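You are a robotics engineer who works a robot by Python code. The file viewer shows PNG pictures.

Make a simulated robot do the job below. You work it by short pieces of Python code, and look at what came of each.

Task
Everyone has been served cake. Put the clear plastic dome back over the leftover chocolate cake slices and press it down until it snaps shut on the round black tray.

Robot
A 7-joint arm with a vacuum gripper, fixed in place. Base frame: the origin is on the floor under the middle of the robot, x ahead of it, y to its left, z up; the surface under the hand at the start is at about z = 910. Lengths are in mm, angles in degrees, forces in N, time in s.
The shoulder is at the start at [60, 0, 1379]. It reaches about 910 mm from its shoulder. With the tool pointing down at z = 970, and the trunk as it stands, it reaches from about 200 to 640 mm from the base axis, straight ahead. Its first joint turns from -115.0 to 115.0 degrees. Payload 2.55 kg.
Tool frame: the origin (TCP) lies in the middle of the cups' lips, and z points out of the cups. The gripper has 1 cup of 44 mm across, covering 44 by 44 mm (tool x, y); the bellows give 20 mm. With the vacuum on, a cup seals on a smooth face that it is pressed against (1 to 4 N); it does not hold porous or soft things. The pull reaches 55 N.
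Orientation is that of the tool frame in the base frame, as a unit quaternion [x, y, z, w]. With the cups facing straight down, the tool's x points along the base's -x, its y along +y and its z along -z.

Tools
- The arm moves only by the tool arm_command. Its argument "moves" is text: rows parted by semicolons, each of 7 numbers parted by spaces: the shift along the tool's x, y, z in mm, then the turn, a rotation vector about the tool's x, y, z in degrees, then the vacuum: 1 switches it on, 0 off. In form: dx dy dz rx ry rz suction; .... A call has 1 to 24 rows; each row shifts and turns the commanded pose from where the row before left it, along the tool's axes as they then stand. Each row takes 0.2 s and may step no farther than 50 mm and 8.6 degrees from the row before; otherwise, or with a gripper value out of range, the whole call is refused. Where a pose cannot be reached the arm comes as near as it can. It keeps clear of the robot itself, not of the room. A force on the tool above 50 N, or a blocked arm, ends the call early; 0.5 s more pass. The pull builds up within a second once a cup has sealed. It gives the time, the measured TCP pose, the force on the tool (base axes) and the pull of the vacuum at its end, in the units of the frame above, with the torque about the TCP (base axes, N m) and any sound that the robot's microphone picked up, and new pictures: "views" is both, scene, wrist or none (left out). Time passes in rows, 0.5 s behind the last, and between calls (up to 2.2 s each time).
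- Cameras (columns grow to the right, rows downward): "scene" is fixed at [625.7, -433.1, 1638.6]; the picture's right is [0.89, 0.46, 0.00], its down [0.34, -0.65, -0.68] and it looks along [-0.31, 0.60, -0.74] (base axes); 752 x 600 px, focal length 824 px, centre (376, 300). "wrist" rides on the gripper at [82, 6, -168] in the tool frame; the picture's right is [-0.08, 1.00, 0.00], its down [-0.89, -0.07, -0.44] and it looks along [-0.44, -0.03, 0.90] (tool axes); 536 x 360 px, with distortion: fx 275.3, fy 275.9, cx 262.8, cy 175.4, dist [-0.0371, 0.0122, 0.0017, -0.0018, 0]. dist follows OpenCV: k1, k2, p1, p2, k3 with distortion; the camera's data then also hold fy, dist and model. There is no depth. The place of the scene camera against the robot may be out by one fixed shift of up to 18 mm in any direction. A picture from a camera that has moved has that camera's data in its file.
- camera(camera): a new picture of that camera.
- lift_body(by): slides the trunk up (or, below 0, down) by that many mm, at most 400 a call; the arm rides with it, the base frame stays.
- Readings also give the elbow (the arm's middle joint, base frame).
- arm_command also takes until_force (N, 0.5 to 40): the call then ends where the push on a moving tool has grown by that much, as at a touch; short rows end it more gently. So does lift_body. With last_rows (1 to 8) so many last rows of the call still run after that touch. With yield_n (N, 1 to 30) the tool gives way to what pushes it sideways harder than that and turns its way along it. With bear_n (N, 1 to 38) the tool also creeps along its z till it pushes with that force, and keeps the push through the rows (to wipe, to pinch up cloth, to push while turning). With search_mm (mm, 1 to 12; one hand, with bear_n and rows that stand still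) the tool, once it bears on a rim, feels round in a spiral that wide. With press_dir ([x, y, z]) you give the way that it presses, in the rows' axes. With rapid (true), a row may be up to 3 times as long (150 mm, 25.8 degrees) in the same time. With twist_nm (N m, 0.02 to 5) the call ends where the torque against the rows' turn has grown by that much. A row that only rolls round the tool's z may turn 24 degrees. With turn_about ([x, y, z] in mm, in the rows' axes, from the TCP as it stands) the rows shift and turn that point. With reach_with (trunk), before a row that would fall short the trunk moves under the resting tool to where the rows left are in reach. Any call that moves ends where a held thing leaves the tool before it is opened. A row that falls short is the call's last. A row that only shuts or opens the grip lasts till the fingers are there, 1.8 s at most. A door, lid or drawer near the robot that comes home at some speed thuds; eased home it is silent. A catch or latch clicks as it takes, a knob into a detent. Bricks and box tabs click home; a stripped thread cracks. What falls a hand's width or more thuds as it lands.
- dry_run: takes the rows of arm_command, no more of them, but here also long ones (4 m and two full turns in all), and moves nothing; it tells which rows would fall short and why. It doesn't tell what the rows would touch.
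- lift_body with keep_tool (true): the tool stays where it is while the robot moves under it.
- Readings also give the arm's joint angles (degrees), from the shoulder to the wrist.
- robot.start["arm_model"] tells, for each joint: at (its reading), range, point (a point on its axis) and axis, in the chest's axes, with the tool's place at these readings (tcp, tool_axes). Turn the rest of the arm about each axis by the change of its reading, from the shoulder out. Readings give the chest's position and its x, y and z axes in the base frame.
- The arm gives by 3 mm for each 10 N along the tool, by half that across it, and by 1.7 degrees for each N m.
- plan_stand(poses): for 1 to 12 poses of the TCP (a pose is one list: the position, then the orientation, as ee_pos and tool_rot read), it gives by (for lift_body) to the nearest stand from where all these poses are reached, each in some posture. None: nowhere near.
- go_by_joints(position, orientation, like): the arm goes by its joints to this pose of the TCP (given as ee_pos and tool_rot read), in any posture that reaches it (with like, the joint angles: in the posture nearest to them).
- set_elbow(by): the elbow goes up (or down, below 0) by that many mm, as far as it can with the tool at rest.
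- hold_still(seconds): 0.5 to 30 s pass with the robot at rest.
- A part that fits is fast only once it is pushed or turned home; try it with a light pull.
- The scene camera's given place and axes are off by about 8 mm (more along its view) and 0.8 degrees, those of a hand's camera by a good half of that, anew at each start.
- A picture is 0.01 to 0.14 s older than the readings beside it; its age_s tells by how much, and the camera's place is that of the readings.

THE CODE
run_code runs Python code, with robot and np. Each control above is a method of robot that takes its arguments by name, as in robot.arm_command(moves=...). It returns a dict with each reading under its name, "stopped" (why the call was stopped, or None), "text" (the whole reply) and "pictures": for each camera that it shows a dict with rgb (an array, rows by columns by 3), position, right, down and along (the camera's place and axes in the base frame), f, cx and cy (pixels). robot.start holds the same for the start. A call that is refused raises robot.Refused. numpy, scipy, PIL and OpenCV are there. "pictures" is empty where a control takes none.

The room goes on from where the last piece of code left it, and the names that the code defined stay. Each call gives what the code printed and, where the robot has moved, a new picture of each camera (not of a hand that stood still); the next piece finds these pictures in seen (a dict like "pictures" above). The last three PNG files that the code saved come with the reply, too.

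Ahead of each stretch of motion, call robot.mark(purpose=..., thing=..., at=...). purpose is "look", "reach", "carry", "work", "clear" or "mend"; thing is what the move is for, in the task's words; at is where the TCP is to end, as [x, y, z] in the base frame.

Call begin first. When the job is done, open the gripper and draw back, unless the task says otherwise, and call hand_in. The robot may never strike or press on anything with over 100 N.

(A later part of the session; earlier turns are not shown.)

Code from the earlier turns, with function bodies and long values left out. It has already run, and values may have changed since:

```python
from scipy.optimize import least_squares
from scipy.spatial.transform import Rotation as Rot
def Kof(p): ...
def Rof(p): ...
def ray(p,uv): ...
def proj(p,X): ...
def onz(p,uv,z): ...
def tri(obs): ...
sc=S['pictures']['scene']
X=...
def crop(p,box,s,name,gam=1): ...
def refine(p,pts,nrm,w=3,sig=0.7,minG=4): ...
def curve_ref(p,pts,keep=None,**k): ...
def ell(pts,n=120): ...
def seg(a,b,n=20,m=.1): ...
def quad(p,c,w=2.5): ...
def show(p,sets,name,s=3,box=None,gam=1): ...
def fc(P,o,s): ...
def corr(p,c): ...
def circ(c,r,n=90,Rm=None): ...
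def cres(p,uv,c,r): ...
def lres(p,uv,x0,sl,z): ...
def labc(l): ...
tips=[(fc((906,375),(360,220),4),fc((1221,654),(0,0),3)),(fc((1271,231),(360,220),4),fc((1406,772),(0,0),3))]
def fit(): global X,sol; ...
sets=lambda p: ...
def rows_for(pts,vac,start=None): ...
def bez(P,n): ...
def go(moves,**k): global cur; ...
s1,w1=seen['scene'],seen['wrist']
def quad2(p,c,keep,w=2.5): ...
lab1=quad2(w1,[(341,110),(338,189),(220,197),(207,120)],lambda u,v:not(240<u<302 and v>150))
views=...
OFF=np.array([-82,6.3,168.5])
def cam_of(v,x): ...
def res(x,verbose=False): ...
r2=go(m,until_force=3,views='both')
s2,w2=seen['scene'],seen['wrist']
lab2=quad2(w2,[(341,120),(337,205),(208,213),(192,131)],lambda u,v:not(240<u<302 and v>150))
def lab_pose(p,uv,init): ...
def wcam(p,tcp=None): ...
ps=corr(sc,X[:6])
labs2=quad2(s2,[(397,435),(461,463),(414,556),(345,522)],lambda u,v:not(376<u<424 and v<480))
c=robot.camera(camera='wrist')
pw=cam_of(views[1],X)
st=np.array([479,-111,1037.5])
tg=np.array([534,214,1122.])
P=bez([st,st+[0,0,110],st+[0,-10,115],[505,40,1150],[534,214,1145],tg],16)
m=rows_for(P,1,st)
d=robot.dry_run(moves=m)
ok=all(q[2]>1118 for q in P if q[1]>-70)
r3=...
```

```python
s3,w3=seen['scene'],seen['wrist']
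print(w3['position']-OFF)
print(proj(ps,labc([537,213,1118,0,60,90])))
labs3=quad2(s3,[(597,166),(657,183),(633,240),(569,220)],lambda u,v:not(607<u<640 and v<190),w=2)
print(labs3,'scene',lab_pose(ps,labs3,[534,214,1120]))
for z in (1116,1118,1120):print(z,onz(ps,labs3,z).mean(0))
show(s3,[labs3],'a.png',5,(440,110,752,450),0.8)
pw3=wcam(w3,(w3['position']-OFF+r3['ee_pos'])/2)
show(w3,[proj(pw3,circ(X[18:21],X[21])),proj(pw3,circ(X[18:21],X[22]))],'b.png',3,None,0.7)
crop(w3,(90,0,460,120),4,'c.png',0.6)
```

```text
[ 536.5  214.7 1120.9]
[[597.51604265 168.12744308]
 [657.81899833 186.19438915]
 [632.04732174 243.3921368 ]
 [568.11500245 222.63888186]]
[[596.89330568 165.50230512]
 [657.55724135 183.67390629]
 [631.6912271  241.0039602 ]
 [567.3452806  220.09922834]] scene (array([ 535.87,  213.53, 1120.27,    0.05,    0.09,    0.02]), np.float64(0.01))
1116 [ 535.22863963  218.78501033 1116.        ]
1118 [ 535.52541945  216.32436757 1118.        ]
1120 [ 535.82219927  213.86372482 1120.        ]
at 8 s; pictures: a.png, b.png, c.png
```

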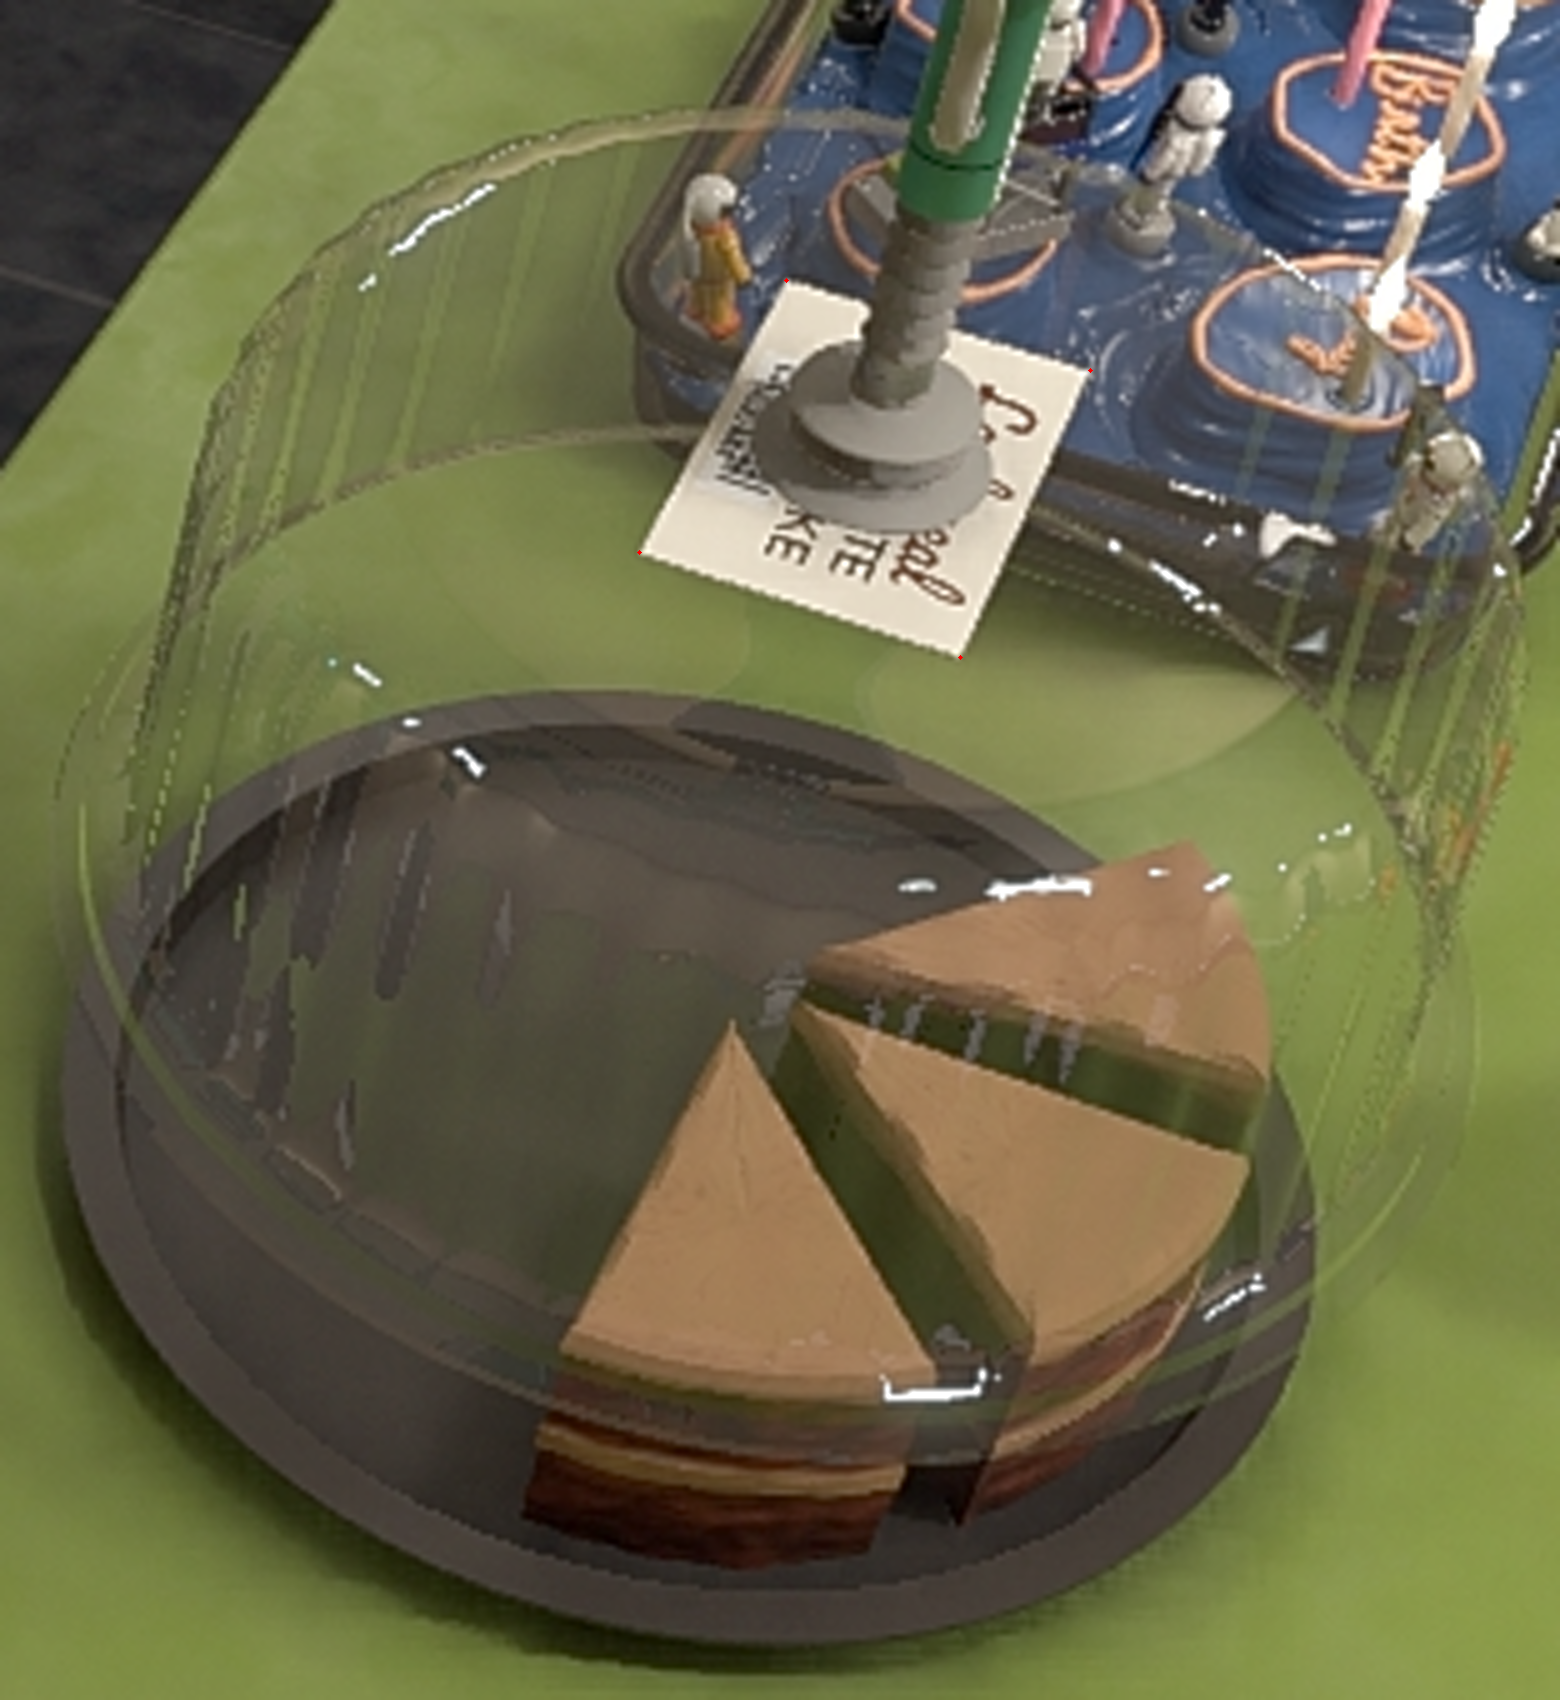

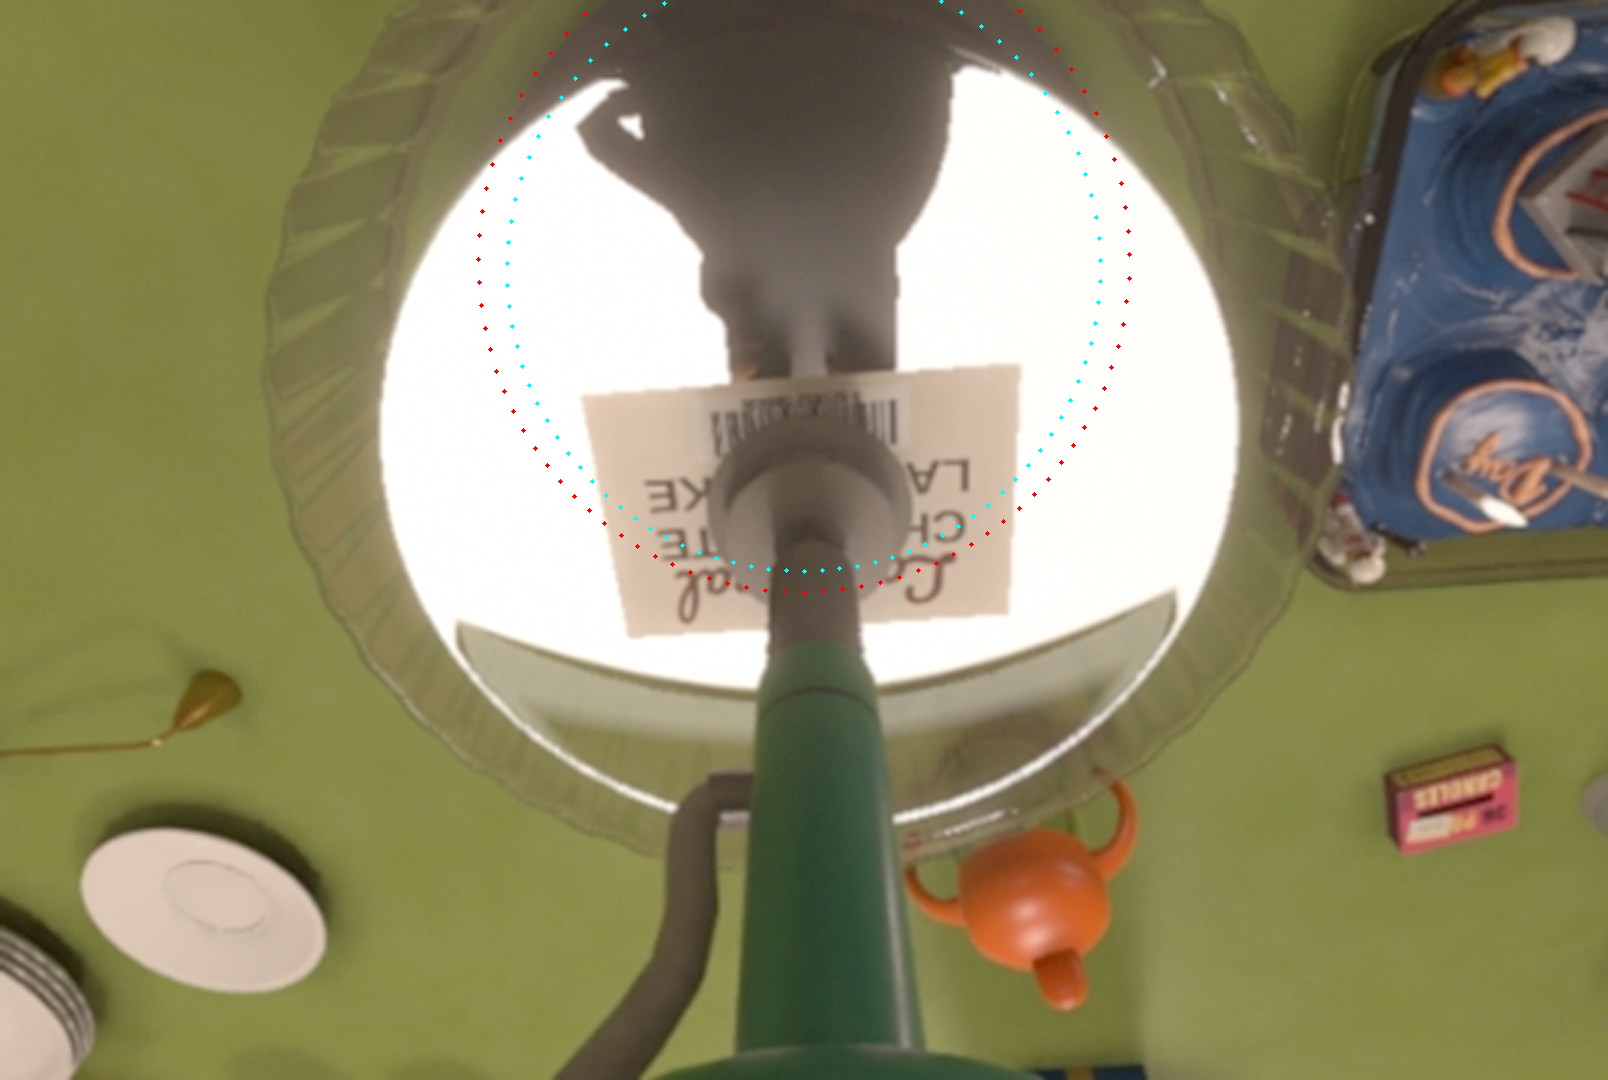

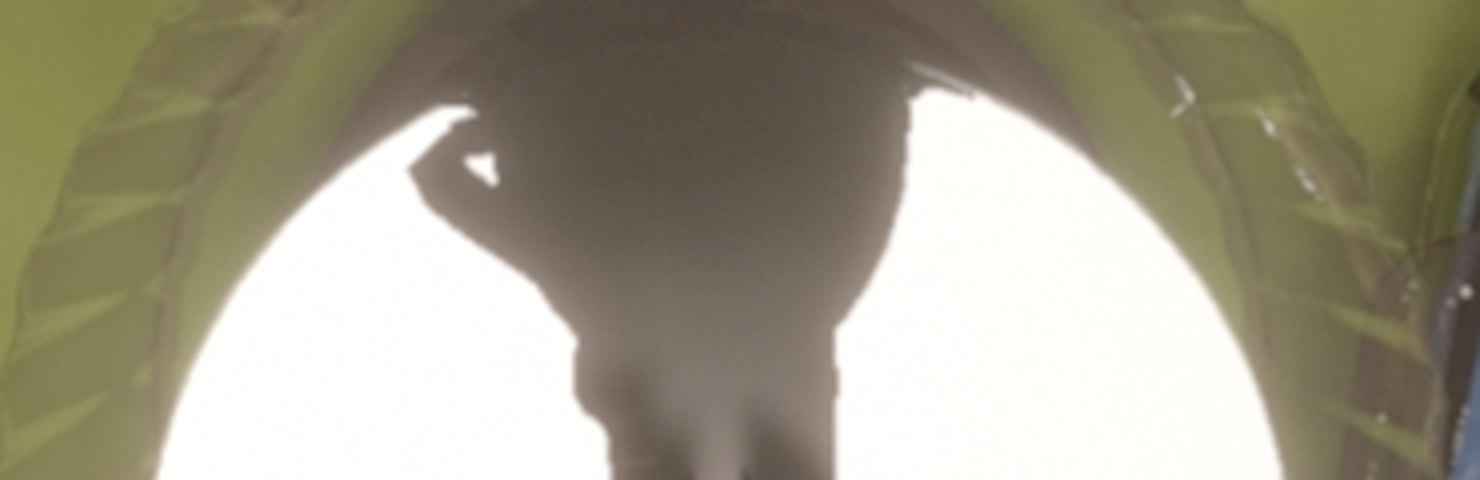

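```python
p0=wcam(w3,[0,0,0])
g=curve_ref(w3,proj(p0,circ([0,-.3,-1.66],96,120)),keep=lambda u,v:45<v<200,w=5,minG=20)
s=least_squares(lambda x:cres(p0,g,[x[0],x[1],-1.66],x[2]),[0,0,96],loss='soft_l1');print('flat top',s.x.round(2),np.std(s.fun).round(2))
t3=curve_ref(w3,proj(pw3,circ(X[18:21],X[21],400)),keep=lambda u,v:3<v<33,w=3,minG=2)
s=least_squares(lambda x:cres(p0,t3,[x[0],x[1],X[20]-1121],X[21]),[0,0],loss='soft_l1');print('tray rel tcp',s.x.round(2),np.std(s.fun).round(2),len(t3))
if np.linalg.norm(s.x-[-1.8,.6])<4:
    st=np.array(r3['ee_pos']);P=bez([st,st+[-1.8,.5,-15],st+[-1.8,.5,-67]],7)
    robot.mark(purpose='carry',thing='clear plastic dome',at=[535,214,1042])
    r4=go(rows_for(P,1),views='both')
```

```text
flat top [ 1.42 -0.58 92.31] 0.07
tray rel tcp [-2.06  0.5 ] 1.28 32
clock: 10.2
ee_pos: [534.4, 214.8, 1054.2]
tool_rot: [-0.001, 1.0, -0.001, 0.0]
contact_force: [0.5, 0.4, -1.0]
torque: [0.01, 0.01, -0.01]
pull: 55.0
joint angles: [-24.2, 52.2, 6.4, 76.9, 0.0, 44.7, 24.2]
elbow: [313.5, 112.6, 1525.4]
joints allow a turn about the tool's z of: [140.0, -190.0]
trunk travel left (down, up): [-931.0, 59.0]
chest position: [-4.1, -0.2, 1378.7]
chest axes: [[1.0, 0.0, 0.0025], [0.0, 1.0, -0.0004], [-0.0025, 0.0004, 1.0]]
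at 10 s; pictures: scene, wrist
```

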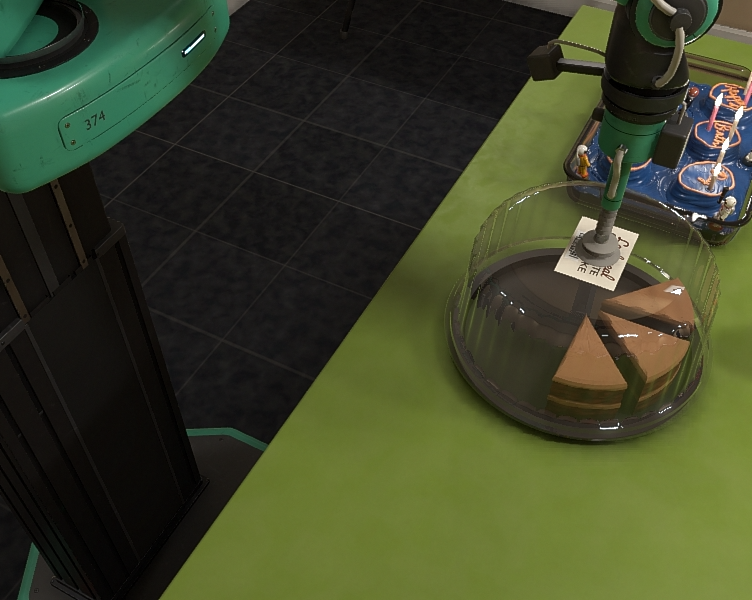

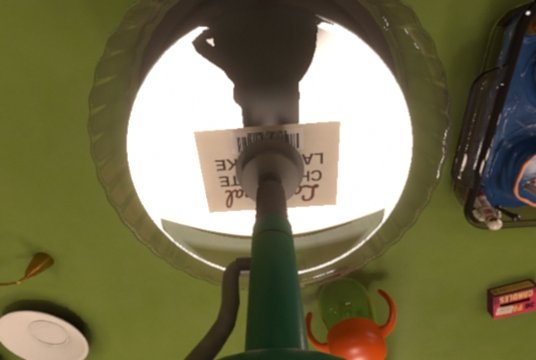

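```python
s4,w4=seen['scene'],seen['wrist']
def slab(s,guess):
    c=proj(ps,labc([*guess,0,X[16],X[17]]));m=c.mean(0)
    q=quad2(s,c,lambda u,v:not(m[0]-7<u<m[0]+27 and v<m[1]-12),w=4)
    q=quad2(s,q,lambda u,v:not(m[0]-7<u<m[0]+27 and v<m[1]-12),w=1.5)
    return q,lab_pose(ps,q,guess)
q4,l4=slab(s4,[534,214,1053.5]);print(l4)
p0=wcam(w4,[0,0,0])
t4=curve_ref(w4,proj(p0,circ([0,0,X[20]-1055],X[21],400)),keep=lambda u,v:3<v<70,w=3,minG=2)
s=least_squares(lambda x:cres(p0,t4,[x[0],x[1],X[20]-1055],X[21]),[0,0],loss='soft_l1');print('tray rel tcp',s.x.round(2),np.std(s.fun).round(2),len(t4))
crop(s4,(435,170,735,455),5,'a.png',0.75)
show(w4,[t4],'b.png',4,(80,0,460,150),0.6)
crop(w4,(80,0,460,150),4,'c.png',0.6)
```

```text
(array([ 533.29,  214.57, 1052.5 ,    0.12,    0.17,   -0.05]), np.float64(0.11))
tray rel tcp [-0.17 -0.33] 0.72 57
at 10 s; pictures: a.png, b.png, c.png
```

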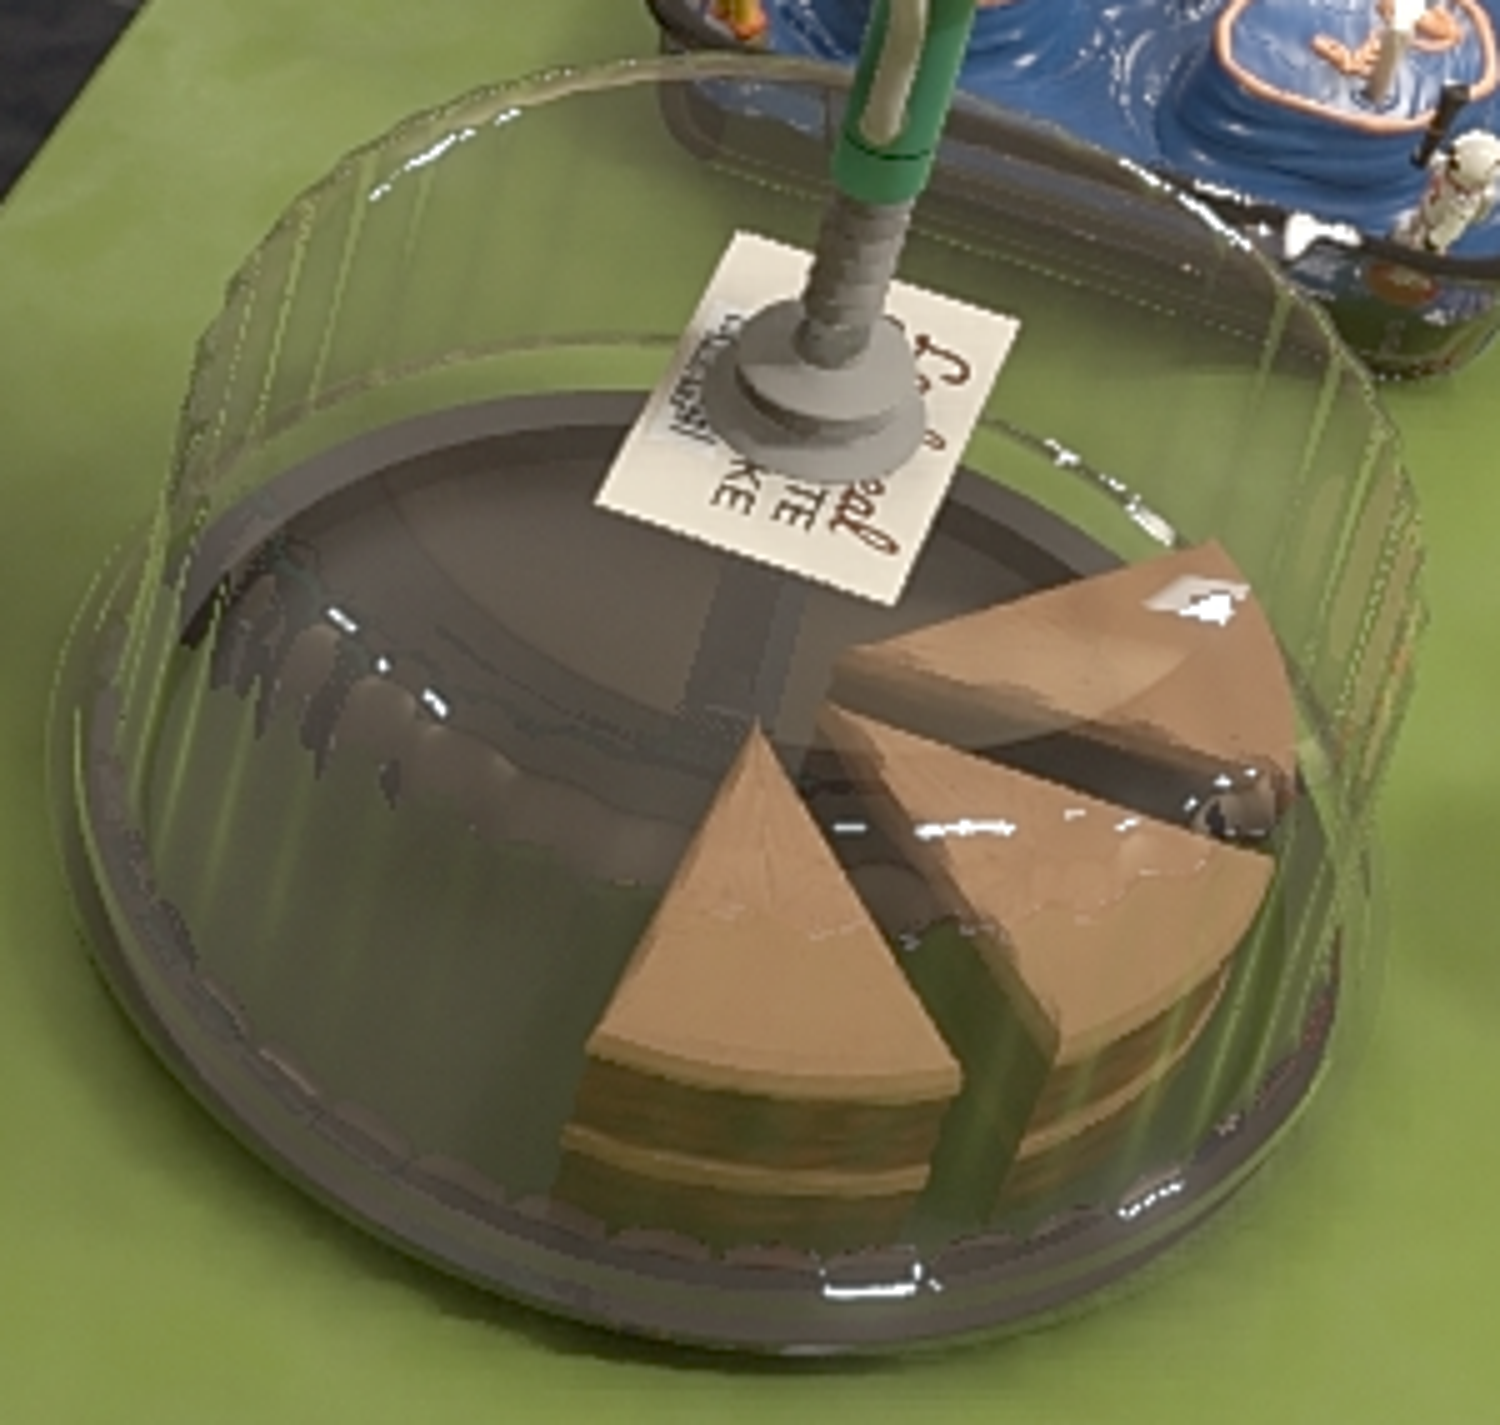

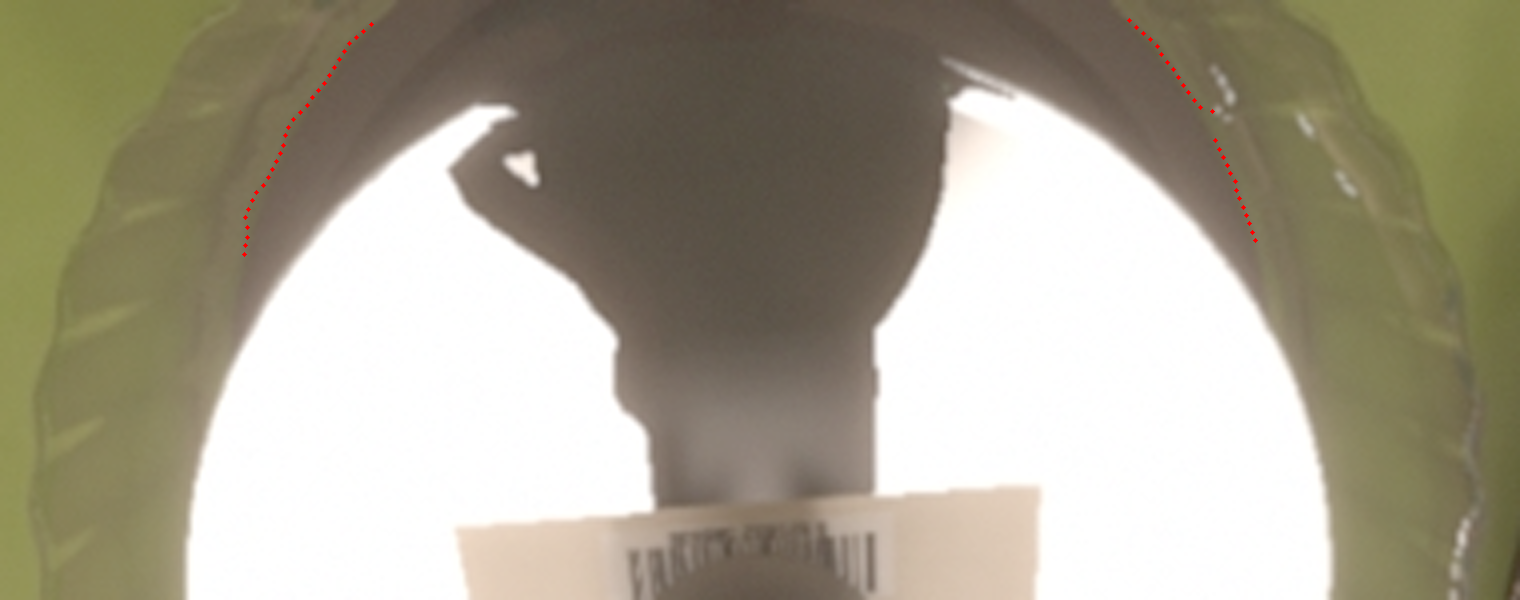

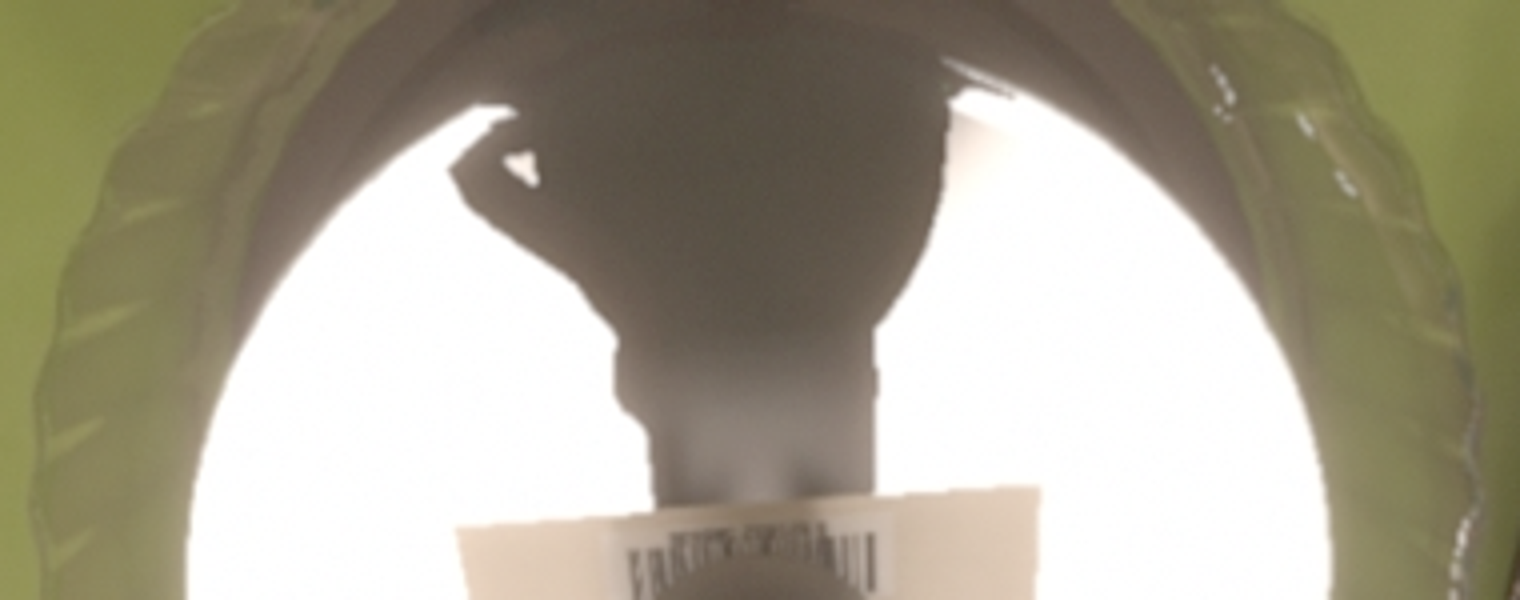

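```python
robot.mark(purpose='work',thing='clear plastic dome',at=[534.5,214.5,1037])
r5=go('; '.join(['0 0 2 0 0 0 1']*18),until_force=22,views='both')
```

```text
clock: 14.3
ee_pos: [536.9, 213.6, 1033.1]
tool_rot: [-0.001, 1.0, 0.0, 0.002]
contact_force: [2.0, 0.4, 2.3]
torque: [0.04, 0.0, -0.05]
pull: 54.3
joint angles: [-24.1, 54.7, 7.1, 75.2, 0.0, 43.1, 24.1]
elbow: [317.2, 116.6, 1510.6]
joints allow a turn about the tool's z of: [140.0, -190.0]
trunk travel left (down, up): [-931.0, 59.0]
chest position: [-2.0, -0.0, 1378.8]
chest axes: [[1.0, 0.0, 0.0021], [0.0, 1.0, -0.0005], [-0.0021, 0.0005, 1.0]]
heard: snap
stopped in row 18: the force on the tool changed by as much as was asked; the commanded pose now lies on the row's line, as far along as the tool got
at 14 s; pictures: scene, wrist
```

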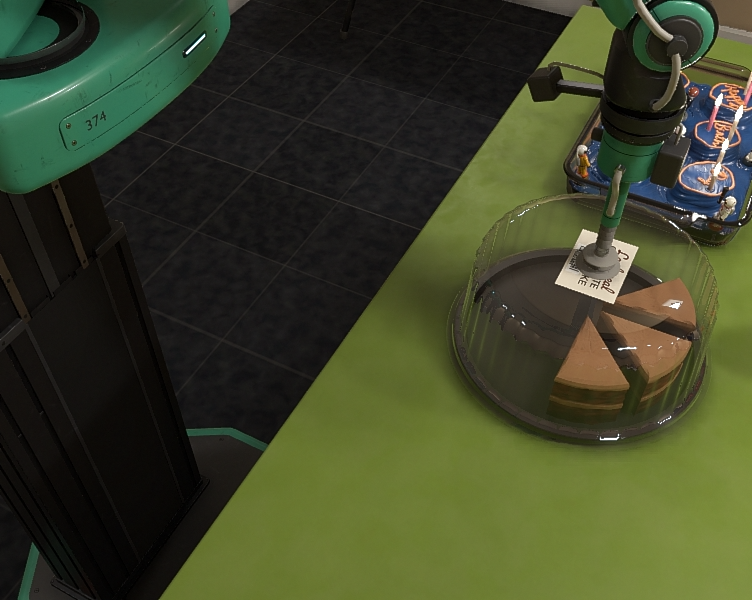

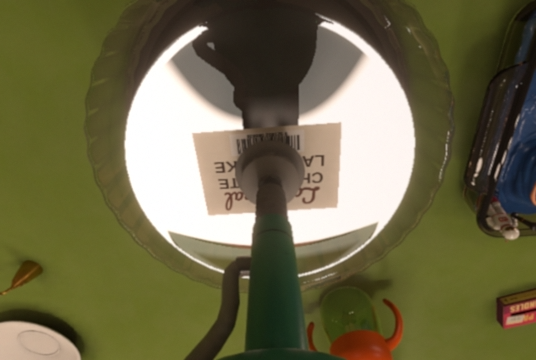

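```python
s5,w5=seen['scene'],seen['wrist']
q5,l5=slab(s5,[536,214,1035]);print(l5)
crop(s5,(435,170,735,455),5,'a.png',0.75)
crop(sc,(435,170,735,455),5,'b.png',0.75)
crop(w5,(70,0,470,300),4,'c.png',0.6)
```

```text
(array([ 536.86,  214.67, 1035.57,    0.07,   -0.02,   -0.11]), np.float64(0.08))
at 14 s; pictures: a.png, b.png, c.png
```

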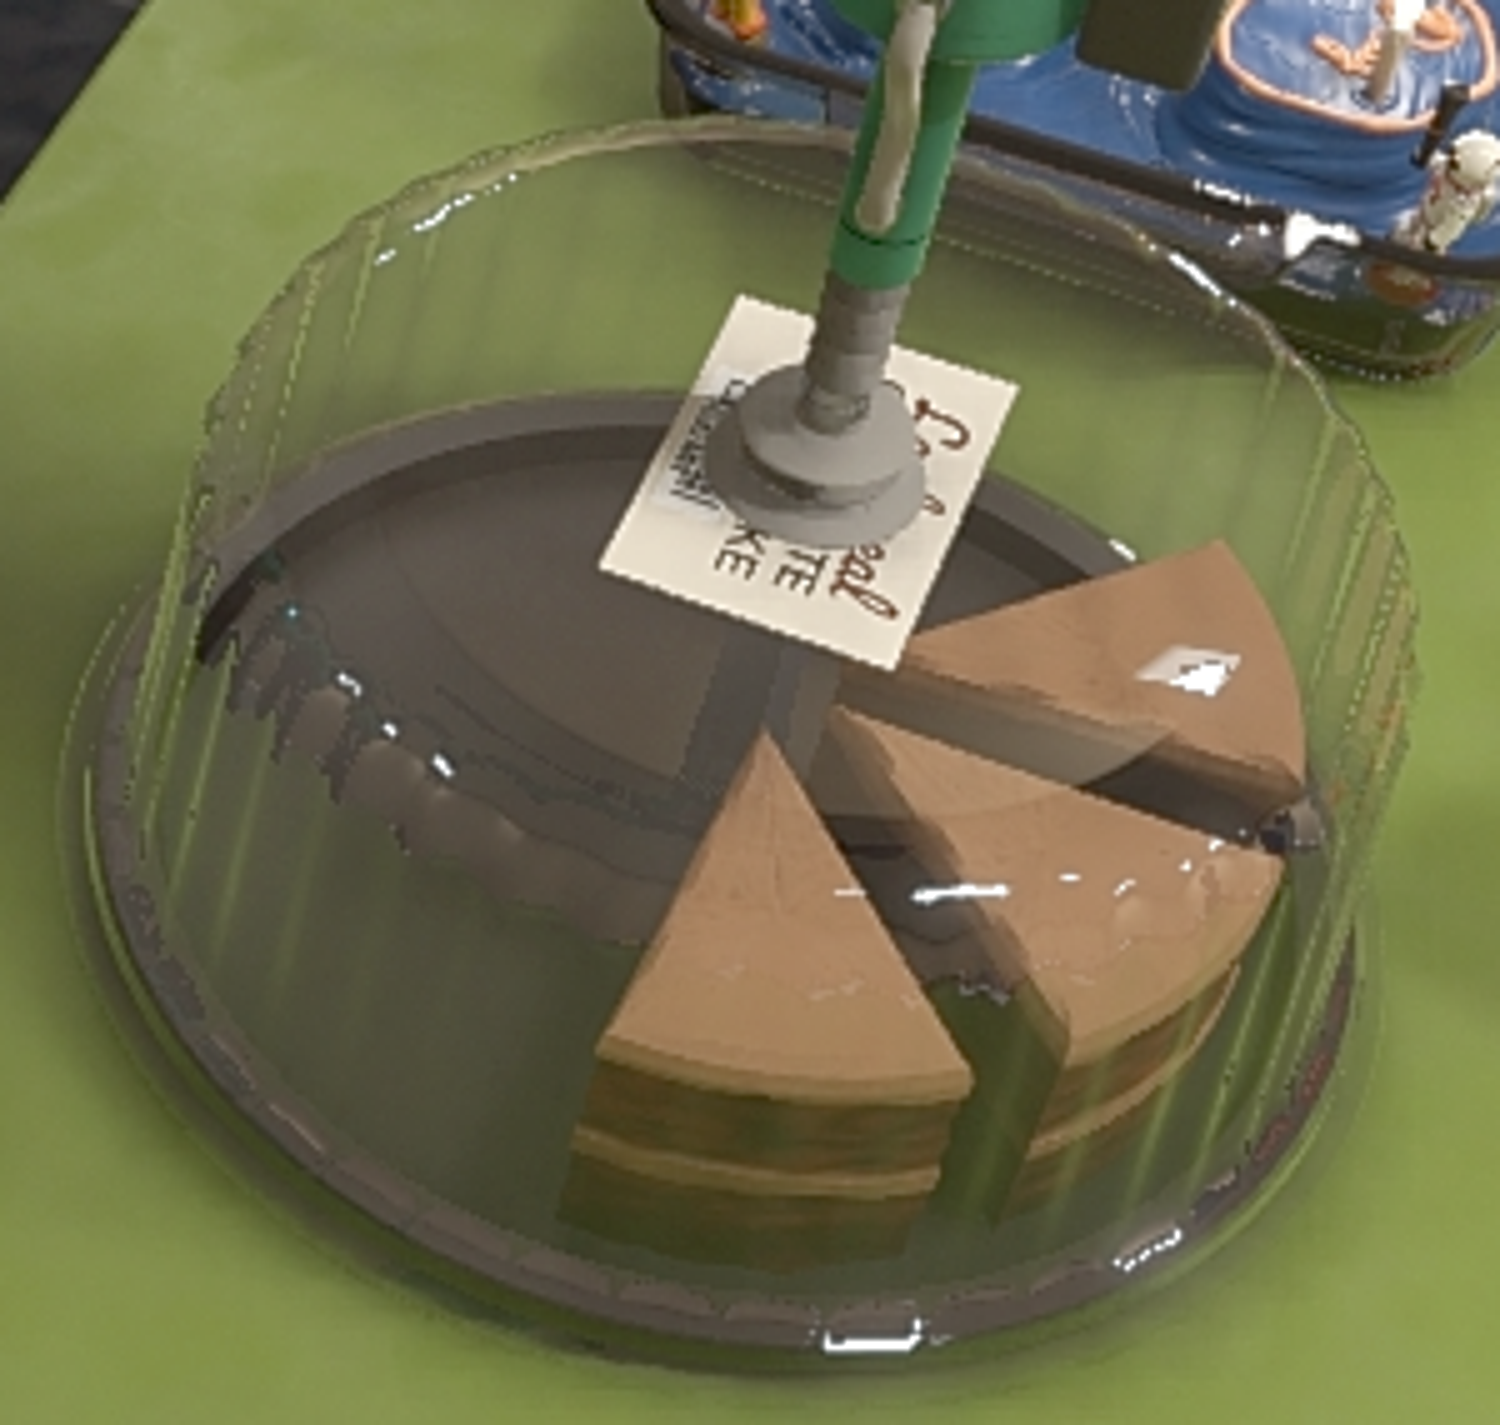

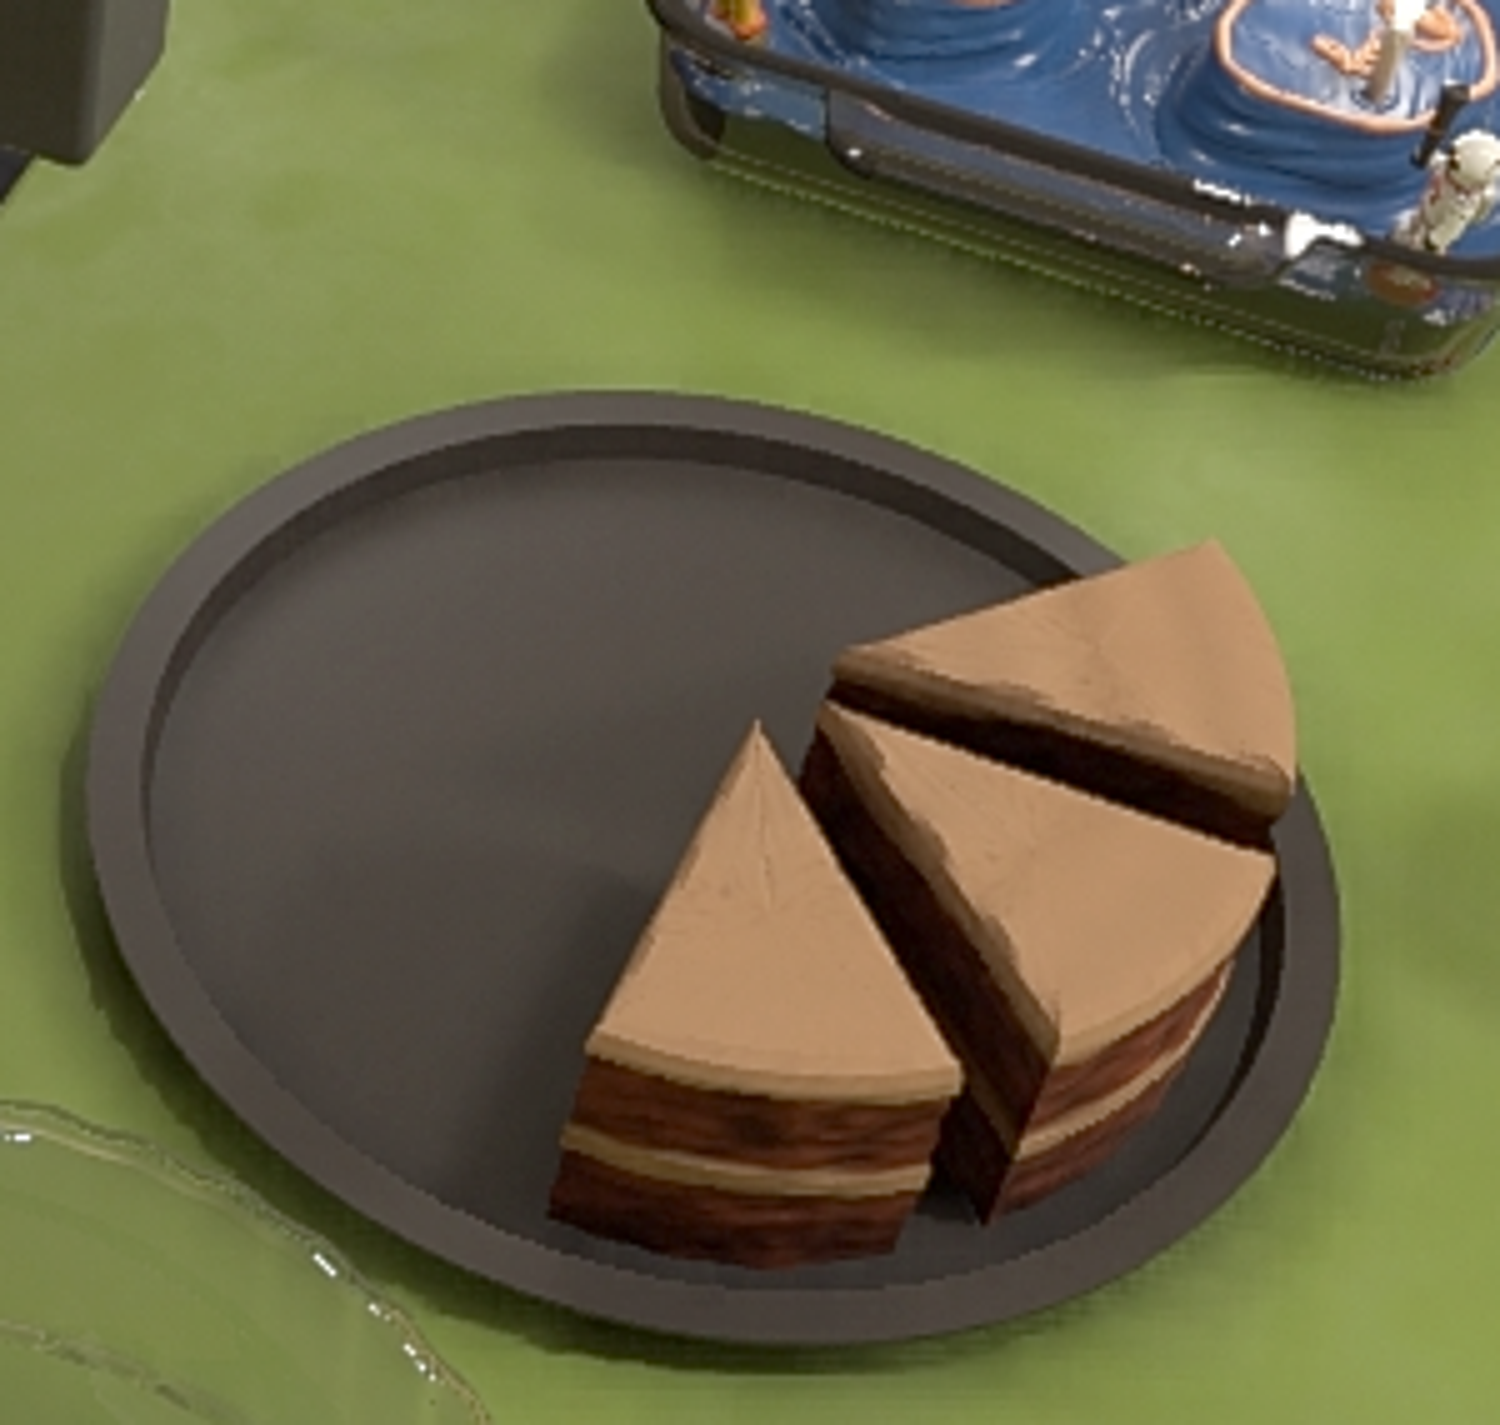

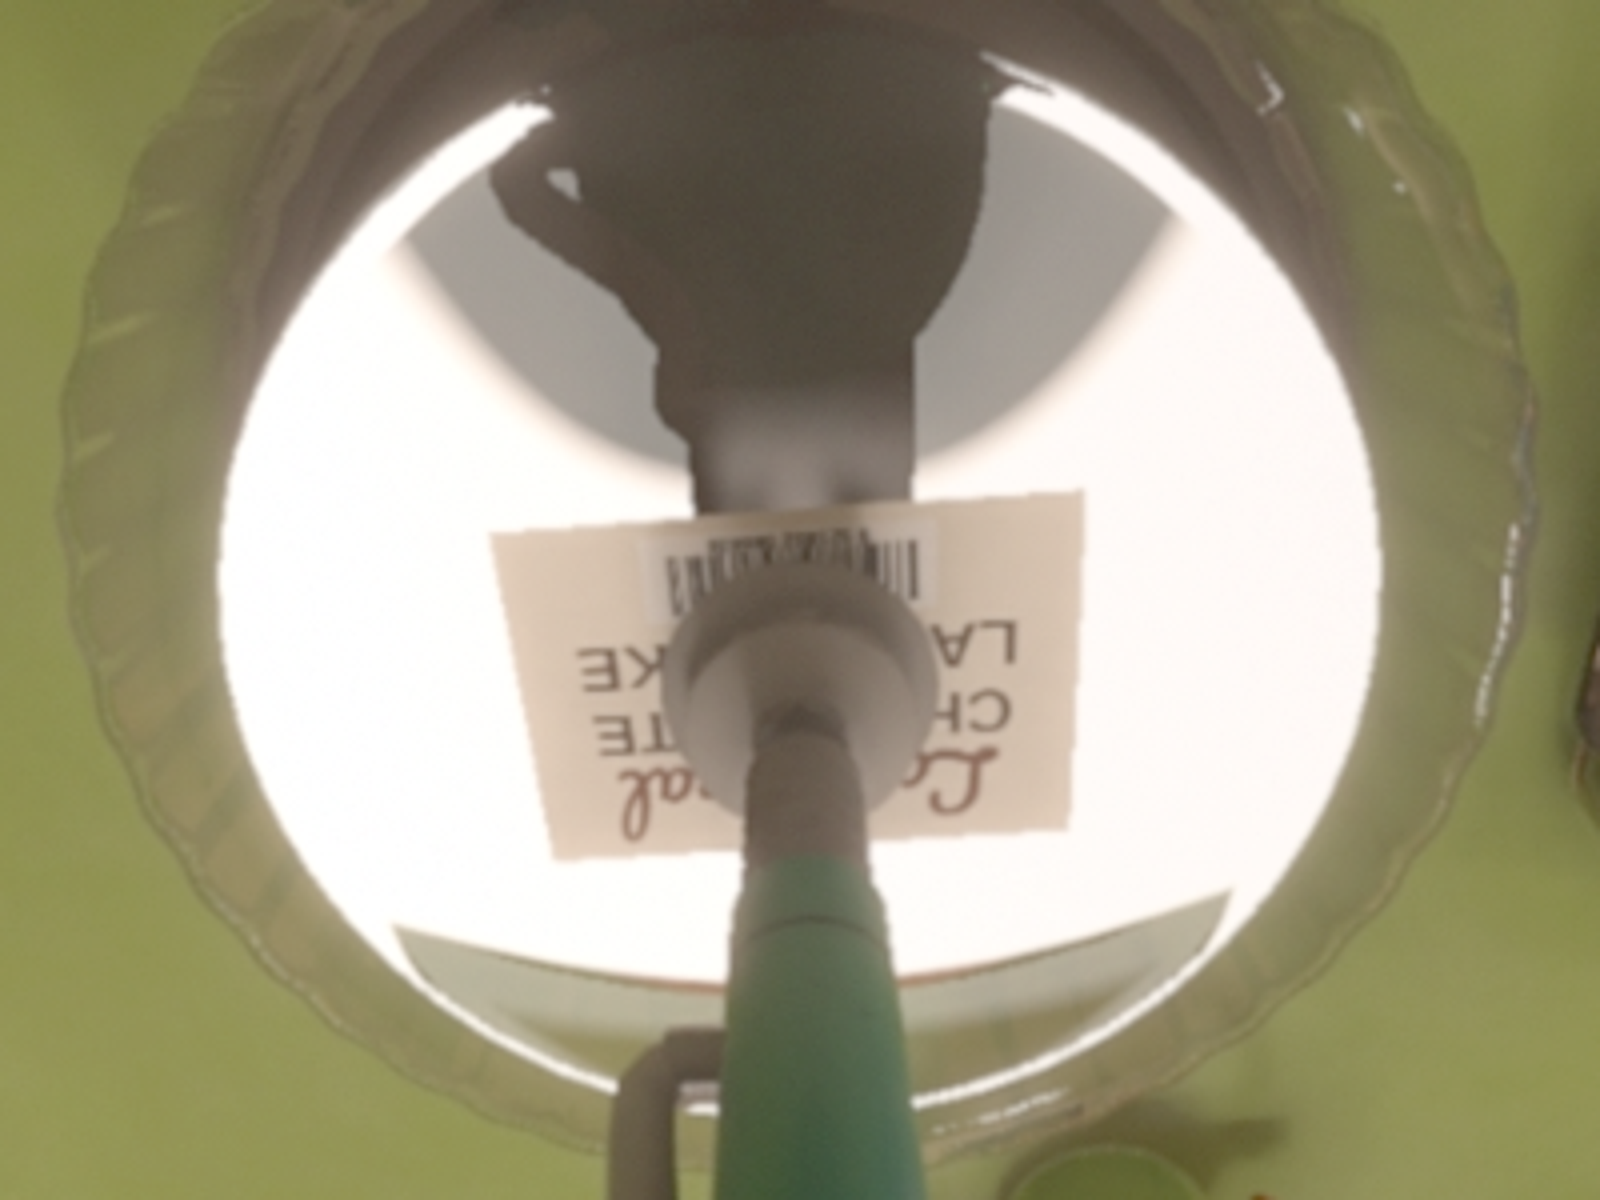

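```python
robot.mark(purpose='work',thing='clear plastic dome',at=[536.5,214,1040])
r6=go('; '.join(['0 0 -2 0 0 0 1']*4+['0 0 0 0 0 0 1']*3),views='both')
s6=r6['pictures']['scene']
q6,l6=slab(s6,[536,214,1037]);print(l6,(q6-q5).round(2))
crop(s6,(435,170,735,455),5,'a.png',0.75)
```

```text
clock: 15.9
ee_pos: [533.7, 214.6, 1039.2]
tool_rot: [0.0, 1.0, 0.0, -0.004]
contact_force: [-1.2, 0.7, -4.1]
mean force: [-0.06, 0.13, -4.2]
torque: [0.07, 0.21, 0.0]
pull: 55.1
joint angles: [-24.1, 53.8, 7.1, 75.8, 0.3, 43.8, 23.8]
elbow: [315.1, 115.2, 1516.3]
joints allow a turn about the tool's z of: [140.0, -190.0]
trunk travel left (down, up): [-931.0, 59.0]
chest position: [-2.1, 0.1, 1379.1]
chest axes: [[1.0, 0.0, 0.002], [0.0, 1.0, -0.0006], [-0.002, 0.0006, 1.0]]
(array([ 533.18,  214.56, 1041.01,    0.24,    0.72,   -0.07]), np.float64(0.11)) [[-2.35 -5.17]
 [-2.4  -4.72]
 [-2.6  -4.61]
 [-2.65 -5.1 ]]
at 16 s; pictures: scene, wrist, a.png
```

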